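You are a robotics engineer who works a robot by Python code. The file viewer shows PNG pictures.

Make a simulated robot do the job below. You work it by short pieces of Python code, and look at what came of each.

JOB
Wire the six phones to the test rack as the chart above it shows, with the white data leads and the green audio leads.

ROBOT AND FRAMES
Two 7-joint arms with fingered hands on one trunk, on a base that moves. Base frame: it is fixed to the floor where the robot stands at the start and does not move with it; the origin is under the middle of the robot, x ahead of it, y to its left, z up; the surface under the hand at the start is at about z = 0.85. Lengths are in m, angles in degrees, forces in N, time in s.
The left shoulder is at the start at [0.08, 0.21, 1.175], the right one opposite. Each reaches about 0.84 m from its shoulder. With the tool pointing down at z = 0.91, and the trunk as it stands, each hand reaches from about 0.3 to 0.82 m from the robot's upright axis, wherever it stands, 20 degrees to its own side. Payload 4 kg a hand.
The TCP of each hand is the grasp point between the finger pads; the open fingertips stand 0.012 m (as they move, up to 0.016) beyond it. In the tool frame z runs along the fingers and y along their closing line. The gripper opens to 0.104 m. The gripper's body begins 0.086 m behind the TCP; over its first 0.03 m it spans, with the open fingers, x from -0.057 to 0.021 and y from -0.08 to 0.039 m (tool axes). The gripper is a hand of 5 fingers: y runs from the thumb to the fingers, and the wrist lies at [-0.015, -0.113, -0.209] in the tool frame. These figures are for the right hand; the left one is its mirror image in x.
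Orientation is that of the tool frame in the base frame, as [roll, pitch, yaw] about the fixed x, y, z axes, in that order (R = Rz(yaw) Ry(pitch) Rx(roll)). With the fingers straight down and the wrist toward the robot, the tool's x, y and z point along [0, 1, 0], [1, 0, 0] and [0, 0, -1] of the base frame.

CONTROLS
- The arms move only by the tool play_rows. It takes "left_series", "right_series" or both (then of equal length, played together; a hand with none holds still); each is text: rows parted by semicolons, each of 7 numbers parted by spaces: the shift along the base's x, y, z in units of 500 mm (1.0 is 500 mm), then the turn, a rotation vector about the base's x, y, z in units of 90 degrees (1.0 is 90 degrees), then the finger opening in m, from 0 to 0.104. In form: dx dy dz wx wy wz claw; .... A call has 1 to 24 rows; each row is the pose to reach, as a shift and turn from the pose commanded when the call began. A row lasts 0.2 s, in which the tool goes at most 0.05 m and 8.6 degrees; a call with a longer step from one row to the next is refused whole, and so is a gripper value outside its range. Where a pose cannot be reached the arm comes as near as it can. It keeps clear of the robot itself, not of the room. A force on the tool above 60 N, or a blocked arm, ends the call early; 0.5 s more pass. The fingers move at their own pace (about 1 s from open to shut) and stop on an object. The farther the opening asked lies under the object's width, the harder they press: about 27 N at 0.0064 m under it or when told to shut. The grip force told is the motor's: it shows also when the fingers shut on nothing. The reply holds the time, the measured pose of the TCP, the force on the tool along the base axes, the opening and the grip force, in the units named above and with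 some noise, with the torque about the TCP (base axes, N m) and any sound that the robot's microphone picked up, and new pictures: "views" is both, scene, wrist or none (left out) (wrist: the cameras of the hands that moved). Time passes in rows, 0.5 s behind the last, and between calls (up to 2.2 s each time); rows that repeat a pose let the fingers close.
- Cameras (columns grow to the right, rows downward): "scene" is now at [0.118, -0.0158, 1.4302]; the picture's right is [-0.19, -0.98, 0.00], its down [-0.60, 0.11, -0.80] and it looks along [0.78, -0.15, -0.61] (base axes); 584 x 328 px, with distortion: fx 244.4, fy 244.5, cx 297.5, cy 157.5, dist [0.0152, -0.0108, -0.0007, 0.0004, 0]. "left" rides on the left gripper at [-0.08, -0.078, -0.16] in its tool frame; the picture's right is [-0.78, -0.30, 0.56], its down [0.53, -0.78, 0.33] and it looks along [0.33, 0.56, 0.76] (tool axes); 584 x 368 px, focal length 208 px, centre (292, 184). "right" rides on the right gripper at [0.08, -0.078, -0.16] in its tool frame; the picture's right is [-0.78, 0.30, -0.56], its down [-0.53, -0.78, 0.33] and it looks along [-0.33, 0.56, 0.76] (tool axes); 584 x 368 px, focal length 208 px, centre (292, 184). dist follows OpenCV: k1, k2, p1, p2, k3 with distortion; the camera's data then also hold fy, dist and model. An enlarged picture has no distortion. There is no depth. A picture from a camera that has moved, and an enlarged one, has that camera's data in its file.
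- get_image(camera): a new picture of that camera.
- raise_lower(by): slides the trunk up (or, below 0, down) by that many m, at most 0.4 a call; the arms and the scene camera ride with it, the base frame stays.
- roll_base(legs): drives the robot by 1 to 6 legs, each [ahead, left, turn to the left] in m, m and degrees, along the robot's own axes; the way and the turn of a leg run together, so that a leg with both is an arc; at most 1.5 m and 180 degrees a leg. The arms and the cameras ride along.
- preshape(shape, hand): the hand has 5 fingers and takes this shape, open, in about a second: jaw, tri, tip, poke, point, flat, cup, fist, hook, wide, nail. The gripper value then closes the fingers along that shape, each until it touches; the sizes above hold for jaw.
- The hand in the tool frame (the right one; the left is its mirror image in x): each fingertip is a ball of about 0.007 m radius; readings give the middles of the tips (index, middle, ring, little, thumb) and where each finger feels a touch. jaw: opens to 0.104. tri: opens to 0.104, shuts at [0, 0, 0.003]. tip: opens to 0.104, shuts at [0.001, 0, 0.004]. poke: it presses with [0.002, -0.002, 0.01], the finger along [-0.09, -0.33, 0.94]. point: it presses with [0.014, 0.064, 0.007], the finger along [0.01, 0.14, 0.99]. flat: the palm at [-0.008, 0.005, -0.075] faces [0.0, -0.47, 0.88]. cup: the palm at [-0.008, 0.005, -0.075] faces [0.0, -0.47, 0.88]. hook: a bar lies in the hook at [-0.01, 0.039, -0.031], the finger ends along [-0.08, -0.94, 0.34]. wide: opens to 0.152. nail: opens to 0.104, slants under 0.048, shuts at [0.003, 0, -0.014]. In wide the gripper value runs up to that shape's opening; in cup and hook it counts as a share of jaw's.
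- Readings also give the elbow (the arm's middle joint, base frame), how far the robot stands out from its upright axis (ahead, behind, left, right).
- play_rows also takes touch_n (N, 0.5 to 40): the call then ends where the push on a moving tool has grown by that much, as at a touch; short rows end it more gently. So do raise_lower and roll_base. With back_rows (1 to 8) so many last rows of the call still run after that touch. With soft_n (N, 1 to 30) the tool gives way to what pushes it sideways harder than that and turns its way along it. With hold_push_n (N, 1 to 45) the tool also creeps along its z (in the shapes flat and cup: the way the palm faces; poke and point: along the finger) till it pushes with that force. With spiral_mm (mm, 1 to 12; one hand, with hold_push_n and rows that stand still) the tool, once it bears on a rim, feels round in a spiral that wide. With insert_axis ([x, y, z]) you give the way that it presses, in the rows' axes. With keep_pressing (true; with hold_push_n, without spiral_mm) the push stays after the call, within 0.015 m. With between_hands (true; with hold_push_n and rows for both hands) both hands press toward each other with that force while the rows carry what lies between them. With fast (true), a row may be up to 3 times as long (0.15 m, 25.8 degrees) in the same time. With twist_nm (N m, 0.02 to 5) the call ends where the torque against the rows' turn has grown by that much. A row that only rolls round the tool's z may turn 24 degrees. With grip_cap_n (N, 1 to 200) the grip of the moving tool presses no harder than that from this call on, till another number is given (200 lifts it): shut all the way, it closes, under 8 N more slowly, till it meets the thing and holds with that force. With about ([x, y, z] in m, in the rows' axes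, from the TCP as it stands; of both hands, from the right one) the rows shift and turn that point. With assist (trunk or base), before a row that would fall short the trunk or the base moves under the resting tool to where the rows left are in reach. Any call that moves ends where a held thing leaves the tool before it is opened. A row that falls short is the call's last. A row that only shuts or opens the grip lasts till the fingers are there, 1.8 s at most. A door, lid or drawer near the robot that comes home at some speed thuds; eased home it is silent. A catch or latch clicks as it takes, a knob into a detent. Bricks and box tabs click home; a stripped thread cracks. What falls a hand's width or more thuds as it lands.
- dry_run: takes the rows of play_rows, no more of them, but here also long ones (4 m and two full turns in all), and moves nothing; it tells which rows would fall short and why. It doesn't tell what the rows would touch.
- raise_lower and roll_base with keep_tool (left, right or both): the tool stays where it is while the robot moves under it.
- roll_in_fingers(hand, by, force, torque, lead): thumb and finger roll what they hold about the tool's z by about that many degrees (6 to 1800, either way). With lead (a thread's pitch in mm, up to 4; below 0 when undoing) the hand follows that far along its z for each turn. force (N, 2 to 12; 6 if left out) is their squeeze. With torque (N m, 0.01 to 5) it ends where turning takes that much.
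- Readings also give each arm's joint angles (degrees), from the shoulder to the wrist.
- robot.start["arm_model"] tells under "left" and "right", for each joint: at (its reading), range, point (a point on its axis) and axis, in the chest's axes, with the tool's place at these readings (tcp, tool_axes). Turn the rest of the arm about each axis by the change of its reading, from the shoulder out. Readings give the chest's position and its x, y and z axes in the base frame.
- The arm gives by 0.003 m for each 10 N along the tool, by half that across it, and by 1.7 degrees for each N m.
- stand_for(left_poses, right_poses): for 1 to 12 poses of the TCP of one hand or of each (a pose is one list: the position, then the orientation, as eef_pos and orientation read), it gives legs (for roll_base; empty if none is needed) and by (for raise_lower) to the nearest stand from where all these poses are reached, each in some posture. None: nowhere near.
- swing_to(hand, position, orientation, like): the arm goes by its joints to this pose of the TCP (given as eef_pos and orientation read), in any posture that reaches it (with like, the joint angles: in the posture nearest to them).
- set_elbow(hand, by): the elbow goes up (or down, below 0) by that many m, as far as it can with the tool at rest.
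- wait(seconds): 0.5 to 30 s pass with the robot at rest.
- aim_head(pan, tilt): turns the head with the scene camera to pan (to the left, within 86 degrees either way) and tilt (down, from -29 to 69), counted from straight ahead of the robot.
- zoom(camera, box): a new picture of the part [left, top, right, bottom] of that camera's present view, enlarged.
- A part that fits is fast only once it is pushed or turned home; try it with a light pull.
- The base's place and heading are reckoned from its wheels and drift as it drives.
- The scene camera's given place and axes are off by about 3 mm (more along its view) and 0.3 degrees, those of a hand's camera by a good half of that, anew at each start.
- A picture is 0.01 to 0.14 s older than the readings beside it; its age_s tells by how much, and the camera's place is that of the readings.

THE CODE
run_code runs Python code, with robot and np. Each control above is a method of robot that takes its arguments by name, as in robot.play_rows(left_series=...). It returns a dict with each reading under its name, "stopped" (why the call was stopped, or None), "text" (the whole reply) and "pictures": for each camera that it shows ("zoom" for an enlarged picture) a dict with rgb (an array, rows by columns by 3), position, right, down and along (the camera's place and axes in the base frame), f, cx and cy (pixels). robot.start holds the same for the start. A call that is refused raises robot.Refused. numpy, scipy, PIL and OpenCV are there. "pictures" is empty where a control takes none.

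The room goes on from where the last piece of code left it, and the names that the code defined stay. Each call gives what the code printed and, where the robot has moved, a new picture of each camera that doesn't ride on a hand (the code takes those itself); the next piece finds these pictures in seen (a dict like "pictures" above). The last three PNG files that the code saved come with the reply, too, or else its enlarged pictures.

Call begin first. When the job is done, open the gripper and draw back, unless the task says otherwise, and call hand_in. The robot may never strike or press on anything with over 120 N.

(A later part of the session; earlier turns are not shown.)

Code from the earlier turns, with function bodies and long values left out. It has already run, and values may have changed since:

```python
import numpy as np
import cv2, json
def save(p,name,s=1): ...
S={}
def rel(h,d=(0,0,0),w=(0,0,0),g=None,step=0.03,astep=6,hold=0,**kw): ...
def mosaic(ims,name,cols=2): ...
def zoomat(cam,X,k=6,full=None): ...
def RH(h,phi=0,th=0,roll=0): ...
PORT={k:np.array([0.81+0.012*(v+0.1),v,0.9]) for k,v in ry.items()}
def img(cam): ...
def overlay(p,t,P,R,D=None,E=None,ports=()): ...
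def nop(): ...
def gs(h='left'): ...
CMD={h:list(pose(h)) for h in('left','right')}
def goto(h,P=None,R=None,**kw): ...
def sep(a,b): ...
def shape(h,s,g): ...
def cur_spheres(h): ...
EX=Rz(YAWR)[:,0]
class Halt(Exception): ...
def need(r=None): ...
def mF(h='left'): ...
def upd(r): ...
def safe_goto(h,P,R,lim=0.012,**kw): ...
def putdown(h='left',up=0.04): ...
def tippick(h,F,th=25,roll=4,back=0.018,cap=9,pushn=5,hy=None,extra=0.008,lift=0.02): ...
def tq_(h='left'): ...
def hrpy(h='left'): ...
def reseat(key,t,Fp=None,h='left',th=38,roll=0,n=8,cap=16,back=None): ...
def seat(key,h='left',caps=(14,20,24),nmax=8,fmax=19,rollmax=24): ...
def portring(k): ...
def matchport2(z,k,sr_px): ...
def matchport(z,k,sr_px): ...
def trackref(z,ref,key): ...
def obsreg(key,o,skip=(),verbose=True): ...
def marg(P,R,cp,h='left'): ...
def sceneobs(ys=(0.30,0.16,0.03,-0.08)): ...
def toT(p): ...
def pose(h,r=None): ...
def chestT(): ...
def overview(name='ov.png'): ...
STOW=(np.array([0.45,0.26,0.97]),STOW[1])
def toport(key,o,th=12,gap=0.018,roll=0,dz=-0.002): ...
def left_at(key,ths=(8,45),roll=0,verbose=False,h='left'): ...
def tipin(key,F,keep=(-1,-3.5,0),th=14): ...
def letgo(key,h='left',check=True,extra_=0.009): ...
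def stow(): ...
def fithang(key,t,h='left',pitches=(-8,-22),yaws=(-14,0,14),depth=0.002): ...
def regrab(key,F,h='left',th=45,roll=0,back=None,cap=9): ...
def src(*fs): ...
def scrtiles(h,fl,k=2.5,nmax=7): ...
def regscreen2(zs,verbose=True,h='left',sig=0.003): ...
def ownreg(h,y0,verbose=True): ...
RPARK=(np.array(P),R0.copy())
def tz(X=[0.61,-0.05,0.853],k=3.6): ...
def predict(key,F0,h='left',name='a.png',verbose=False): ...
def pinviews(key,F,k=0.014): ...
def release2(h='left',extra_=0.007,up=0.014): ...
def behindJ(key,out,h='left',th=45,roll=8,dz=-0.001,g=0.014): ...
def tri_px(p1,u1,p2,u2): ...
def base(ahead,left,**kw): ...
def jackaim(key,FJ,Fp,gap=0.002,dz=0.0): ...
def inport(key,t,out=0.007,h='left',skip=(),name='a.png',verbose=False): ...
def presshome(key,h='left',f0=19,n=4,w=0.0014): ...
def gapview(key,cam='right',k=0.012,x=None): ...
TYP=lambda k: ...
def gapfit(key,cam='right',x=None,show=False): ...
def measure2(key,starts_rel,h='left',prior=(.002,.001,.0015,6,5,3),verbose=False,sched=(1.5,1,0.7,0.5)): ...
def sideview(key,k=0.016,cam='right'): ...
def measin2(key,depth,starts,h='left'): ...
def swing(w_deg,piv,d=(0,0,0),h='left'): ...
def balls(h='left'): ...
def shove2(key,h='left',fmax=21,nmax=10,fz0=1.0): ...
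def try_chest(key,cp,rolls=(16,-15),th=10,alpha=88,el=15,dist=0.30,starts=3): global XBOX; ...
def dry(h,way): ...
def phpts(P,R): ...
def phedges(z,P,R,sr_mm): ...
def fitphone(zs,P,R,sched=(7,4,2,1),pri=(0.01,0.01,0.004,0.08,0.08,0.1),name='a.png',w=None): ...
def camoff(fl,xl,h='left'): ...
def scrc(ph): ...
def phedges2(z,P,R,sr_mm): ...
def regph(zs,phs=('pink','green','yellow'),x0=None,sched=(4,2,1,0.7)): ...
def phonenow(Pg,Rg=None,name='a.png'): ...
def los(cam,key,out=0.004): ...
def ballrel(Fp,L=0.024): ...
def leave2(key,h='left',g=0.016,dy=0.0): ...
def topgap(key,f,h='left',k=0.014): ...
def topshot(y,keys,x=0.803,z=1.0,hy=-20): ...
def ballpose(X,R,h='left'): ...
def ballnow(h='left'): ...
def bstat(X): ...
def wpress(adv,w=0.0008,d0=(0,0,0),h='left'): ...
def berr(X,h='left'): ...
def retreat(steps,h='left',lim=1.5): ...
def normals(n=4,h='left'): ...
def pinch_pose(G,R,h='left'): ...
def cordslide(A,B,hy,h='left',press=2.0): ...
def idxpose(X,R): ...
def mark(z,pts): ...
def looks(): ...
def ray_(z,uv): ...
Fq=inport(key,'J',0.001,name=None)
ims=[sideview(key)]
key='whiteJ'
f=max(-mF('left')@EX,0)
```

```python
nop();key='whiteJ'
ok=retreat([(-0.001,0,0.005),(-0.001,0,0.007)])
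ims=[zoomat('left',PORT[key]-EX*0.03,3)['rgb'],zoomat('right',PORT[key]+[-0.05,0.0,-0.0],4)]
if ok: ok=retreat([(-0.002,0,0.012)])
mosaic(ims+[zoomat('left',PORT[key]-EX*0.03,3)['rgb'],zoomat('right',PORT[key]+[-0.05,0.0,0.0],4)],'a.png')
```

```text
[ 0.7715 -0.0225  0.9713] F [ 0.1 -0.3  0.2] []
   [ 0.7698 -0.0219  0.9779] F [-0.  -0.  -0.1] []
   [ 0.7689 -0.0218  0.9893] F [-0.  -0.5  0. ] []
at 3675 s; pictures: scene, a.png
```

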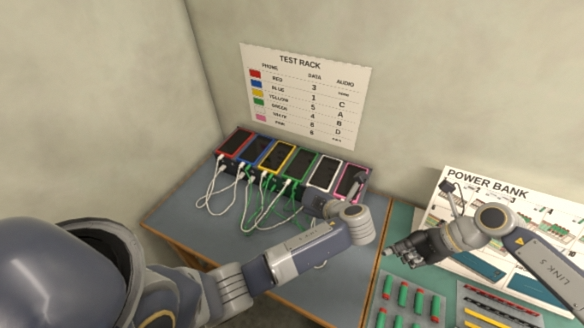

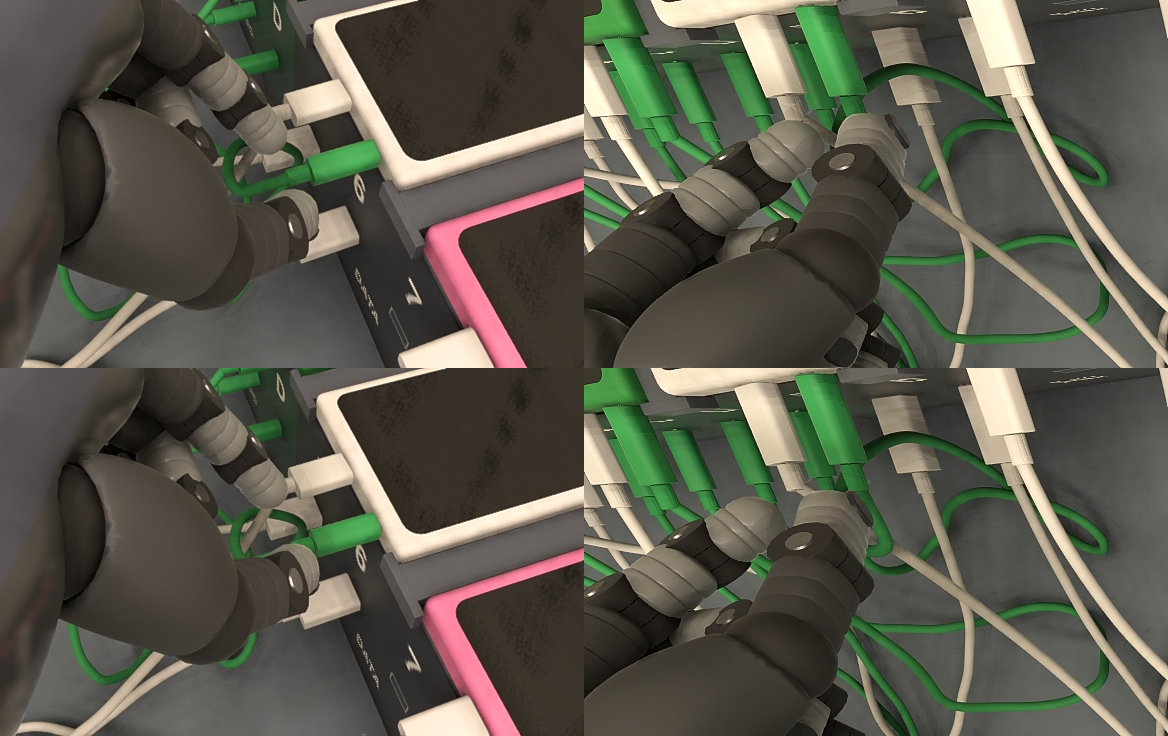

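```python
nop()
ok=retreat([(-0.004,0,0.028)])
safe_goto('right',[0.56,-0.38,1.08],RPARK[1])
goto('left',CMD['left'][0]+[-0.02,0.04,0.01],RH('left',-20,20,0));need()
ims,f=topshot(-0.005,('whiteC','whiteJ','5'),hy=-30,z=1.015)
i2,f=topshot(-0.075,('6','8','whiteJ'),hy=-40,z=1.015);ims+=i2
i2,f=topshot(-0.135,('6','8','pinkC'),hy=-40,z=1.015);ims+=i2
mosaic(ims,'a.png',cols=3)
```

```text
[ 0.7651 -0.0223  1.0189] F [0.2 0.  0.1] []
regscreen [-1.5  0.4 -0.9  2.   0.5 -1.4] [117, 93] [180, 72, 43] 0.12
regscreen [ 0.   0.4 -1.2  1.7  0.   0.1] [81] [74, 10, 1] 0.11
at 3686 s; pictures: scene, a.png
```

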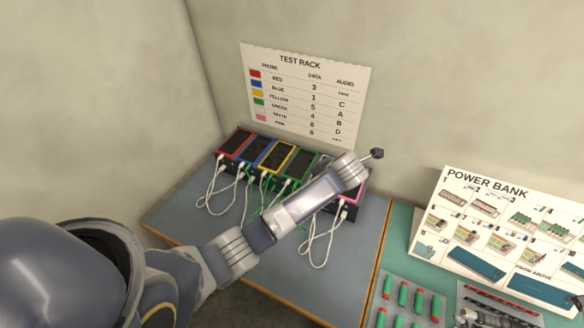

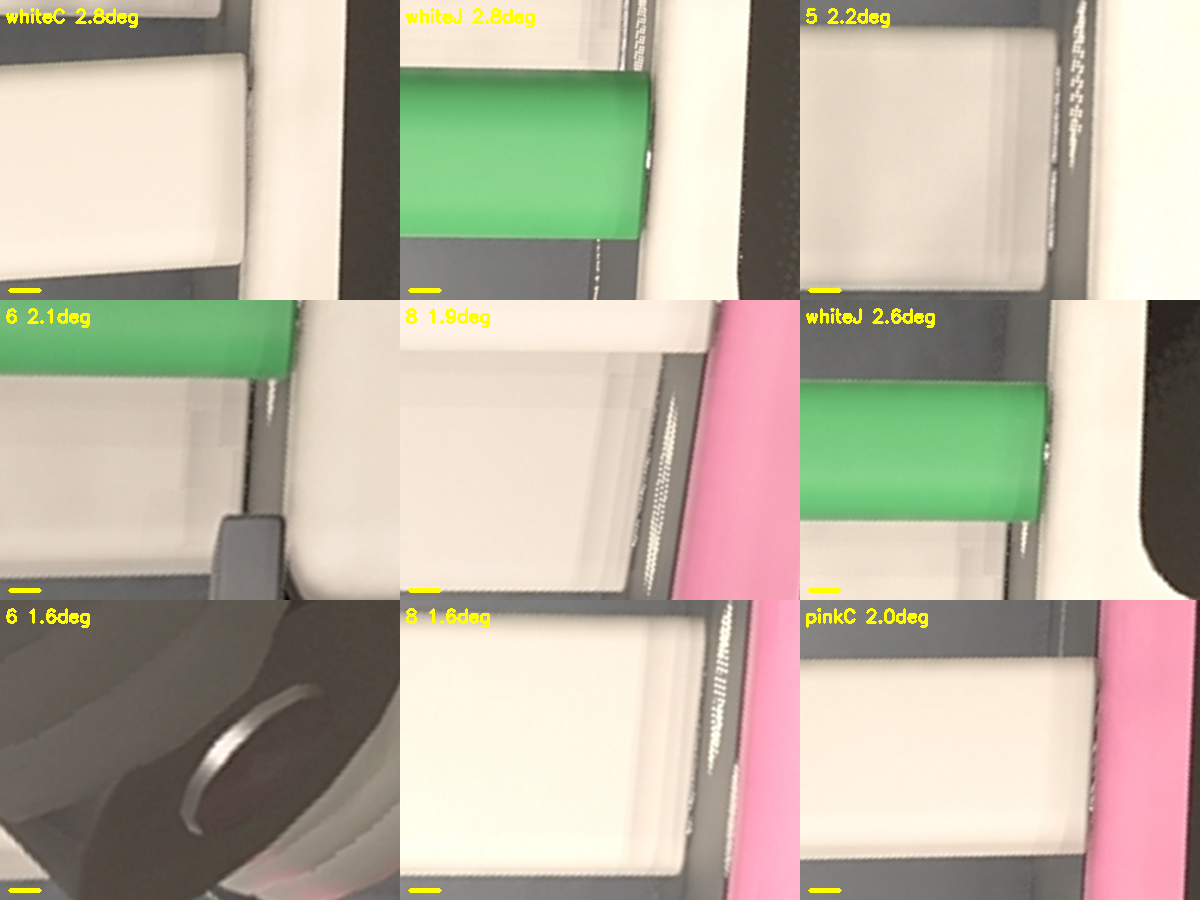

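```python
nop()
safe_goto('left',[0.68,0.02,1.04],RH('left',-25,20,0))
safe_goto('left',[0.60,0.15,1.03],RH('left',-20,20,0));safe_goto('left',*STOW)
f=img('scene')
up2=lambda z:cv2.resize(z['rgb'],None,fx=2,fy=2,interpolation=cv2.INTER_CUBIC)
save(up2(zoomat('scene',[305,93],2.8,f)),'a.png')
save(np.vstack([up2(zoomat('scene',[0.75,0.27,0.90],4.2,f)),up2(zoomat('scene',[0.74,0.02,0.90],3.3,f))]),'b.png')
```

```text
at 3692 s; pictures: scene, a.png, b.png
```

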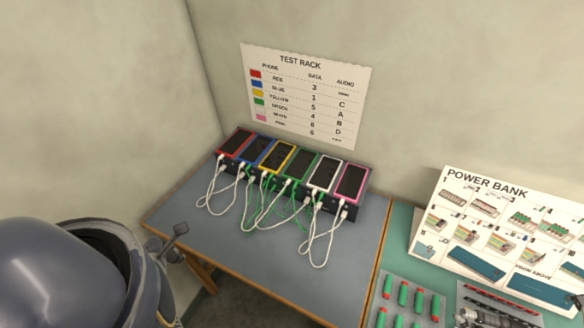

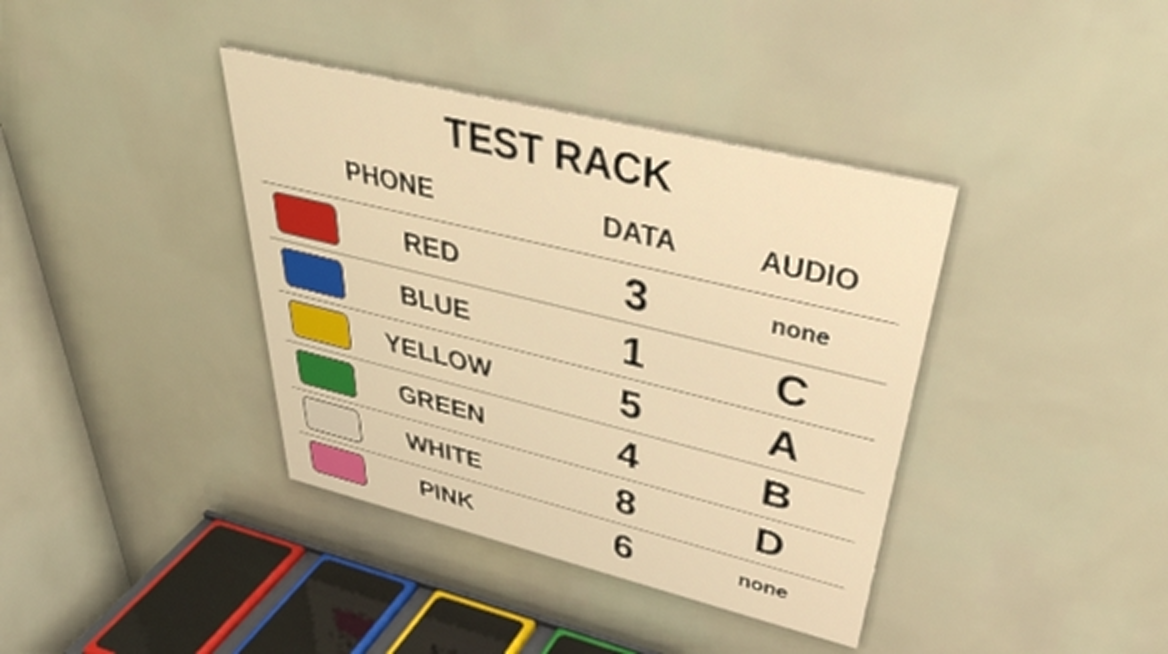

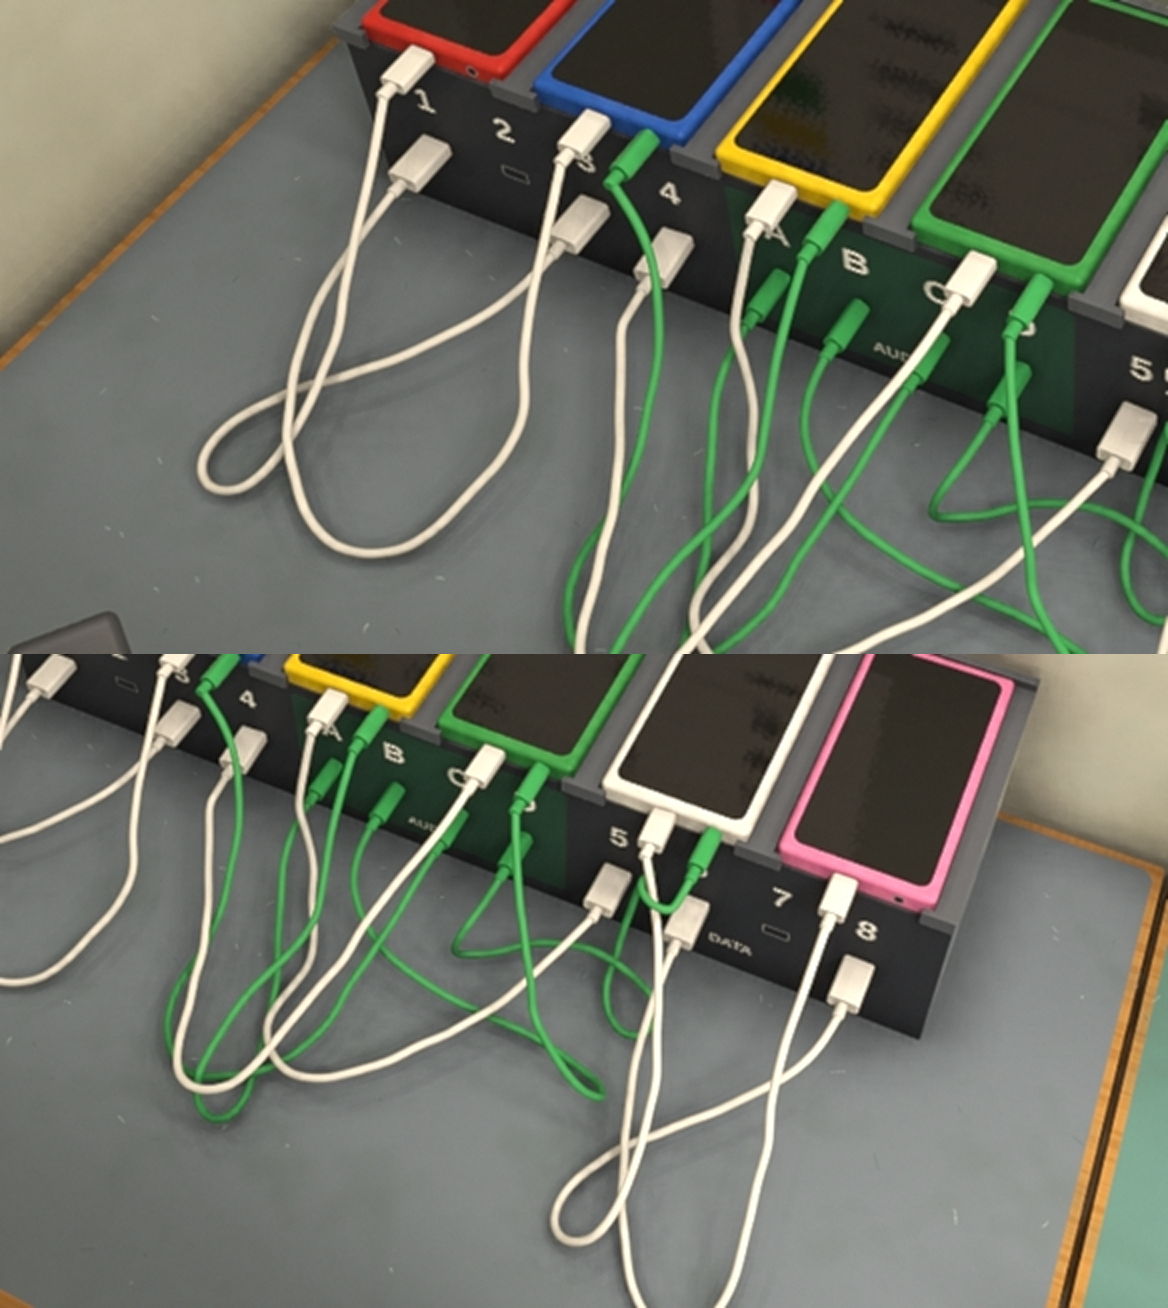

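```python
nop()
try: safe_goto('right',[0.43,-0.40,1.08],RPARK[1])
except Halt as e: print(e);safe_goto('right',[0.48,-0.42,1.10],RPARK[1])
print(sep(cur_spheres('left'),cur_spheres('right')))
shape('left','jaw',0.08);shape('right','jaw',0.08)
upd(robot.wait(seconds=5));gs('left');gs('right');print(S.get('heard'))
f=img('scene')
save(np.vstack([up2(zoomat('scene',[0.87,0.15,0.96],3.0,f)),np.hstack([robot.start['pictures']['scene']['rgb'],f['rgb']])]),'a.png')
save(up2(zoomat('scene',[480,250],2.6,f)),'b.png')
```

```text
0.2550253868999741
 P [0.449  0.2597 0.9685] F [ 0.   0.1 -0. ] w 0.0785 g 0.1 I [-0.006, 0.0468, 0.0037] T [0.0006, -0.048, 0.0027] touch [None, None, None, None, None]
 P [ 0.4313 -0.3965  1.0807] F [-0.  -0.1  0. ] w 0.0794 g 0.1 I [0.0059, 0.0476, 0.0036] T [-0.0002, -0.0481, 0.0032] touch [None, None, None, None, None]
None
at 3703 s; pictures: scene, a.png, b.png
```

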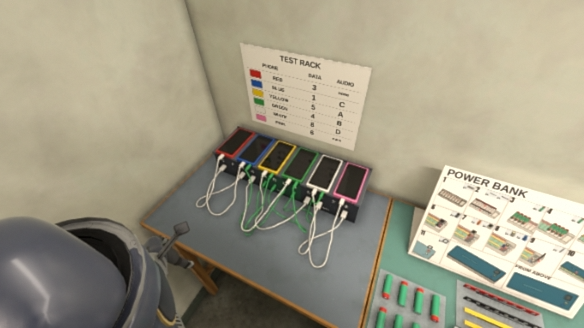

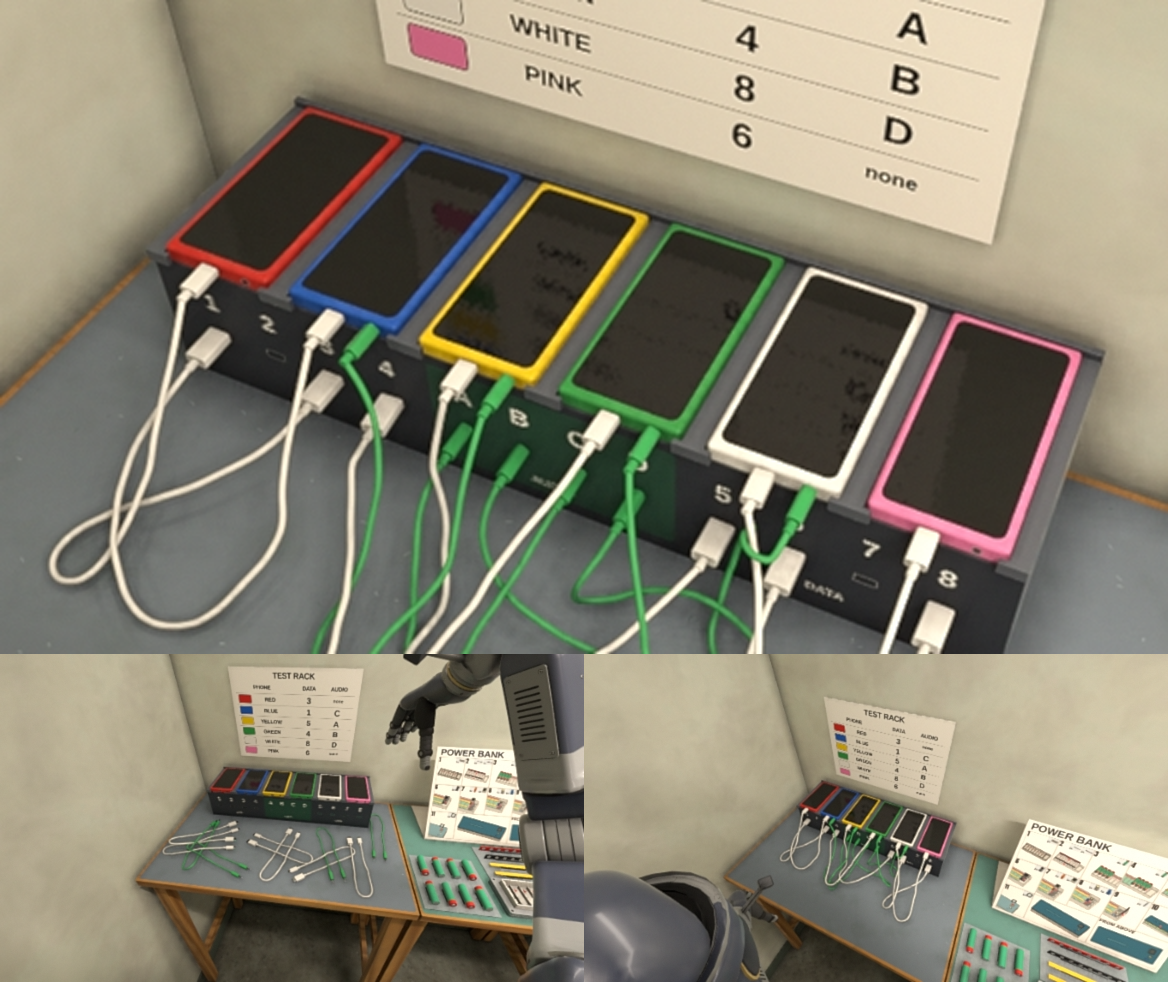

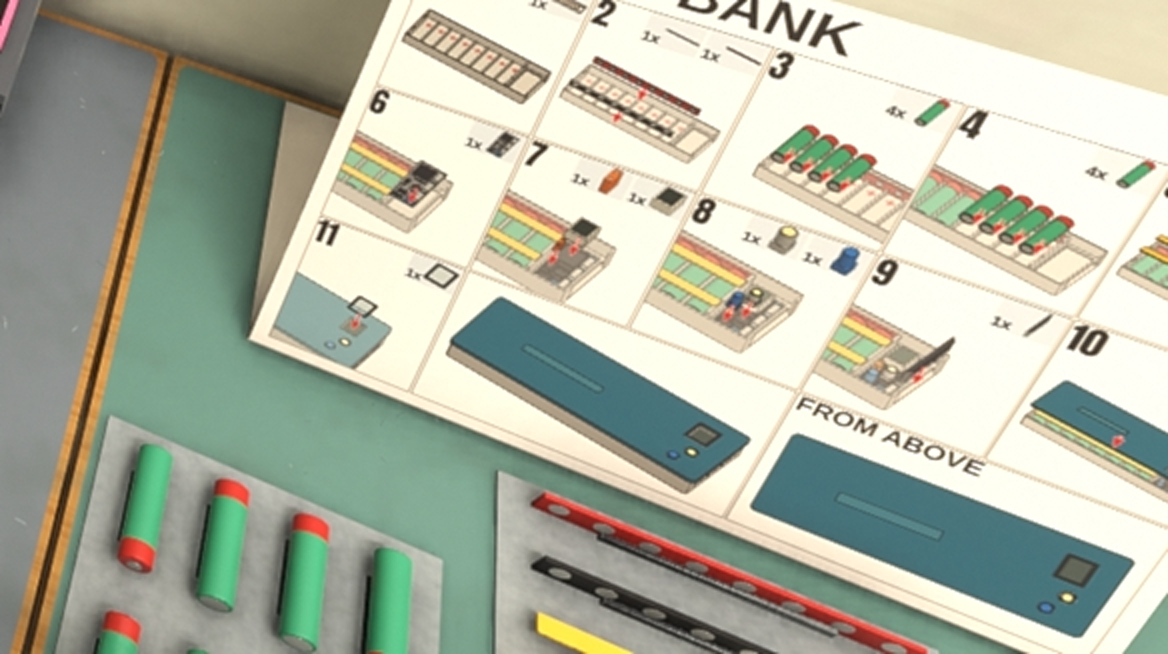

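Request:
hand_in()

```text
Handed in.
```

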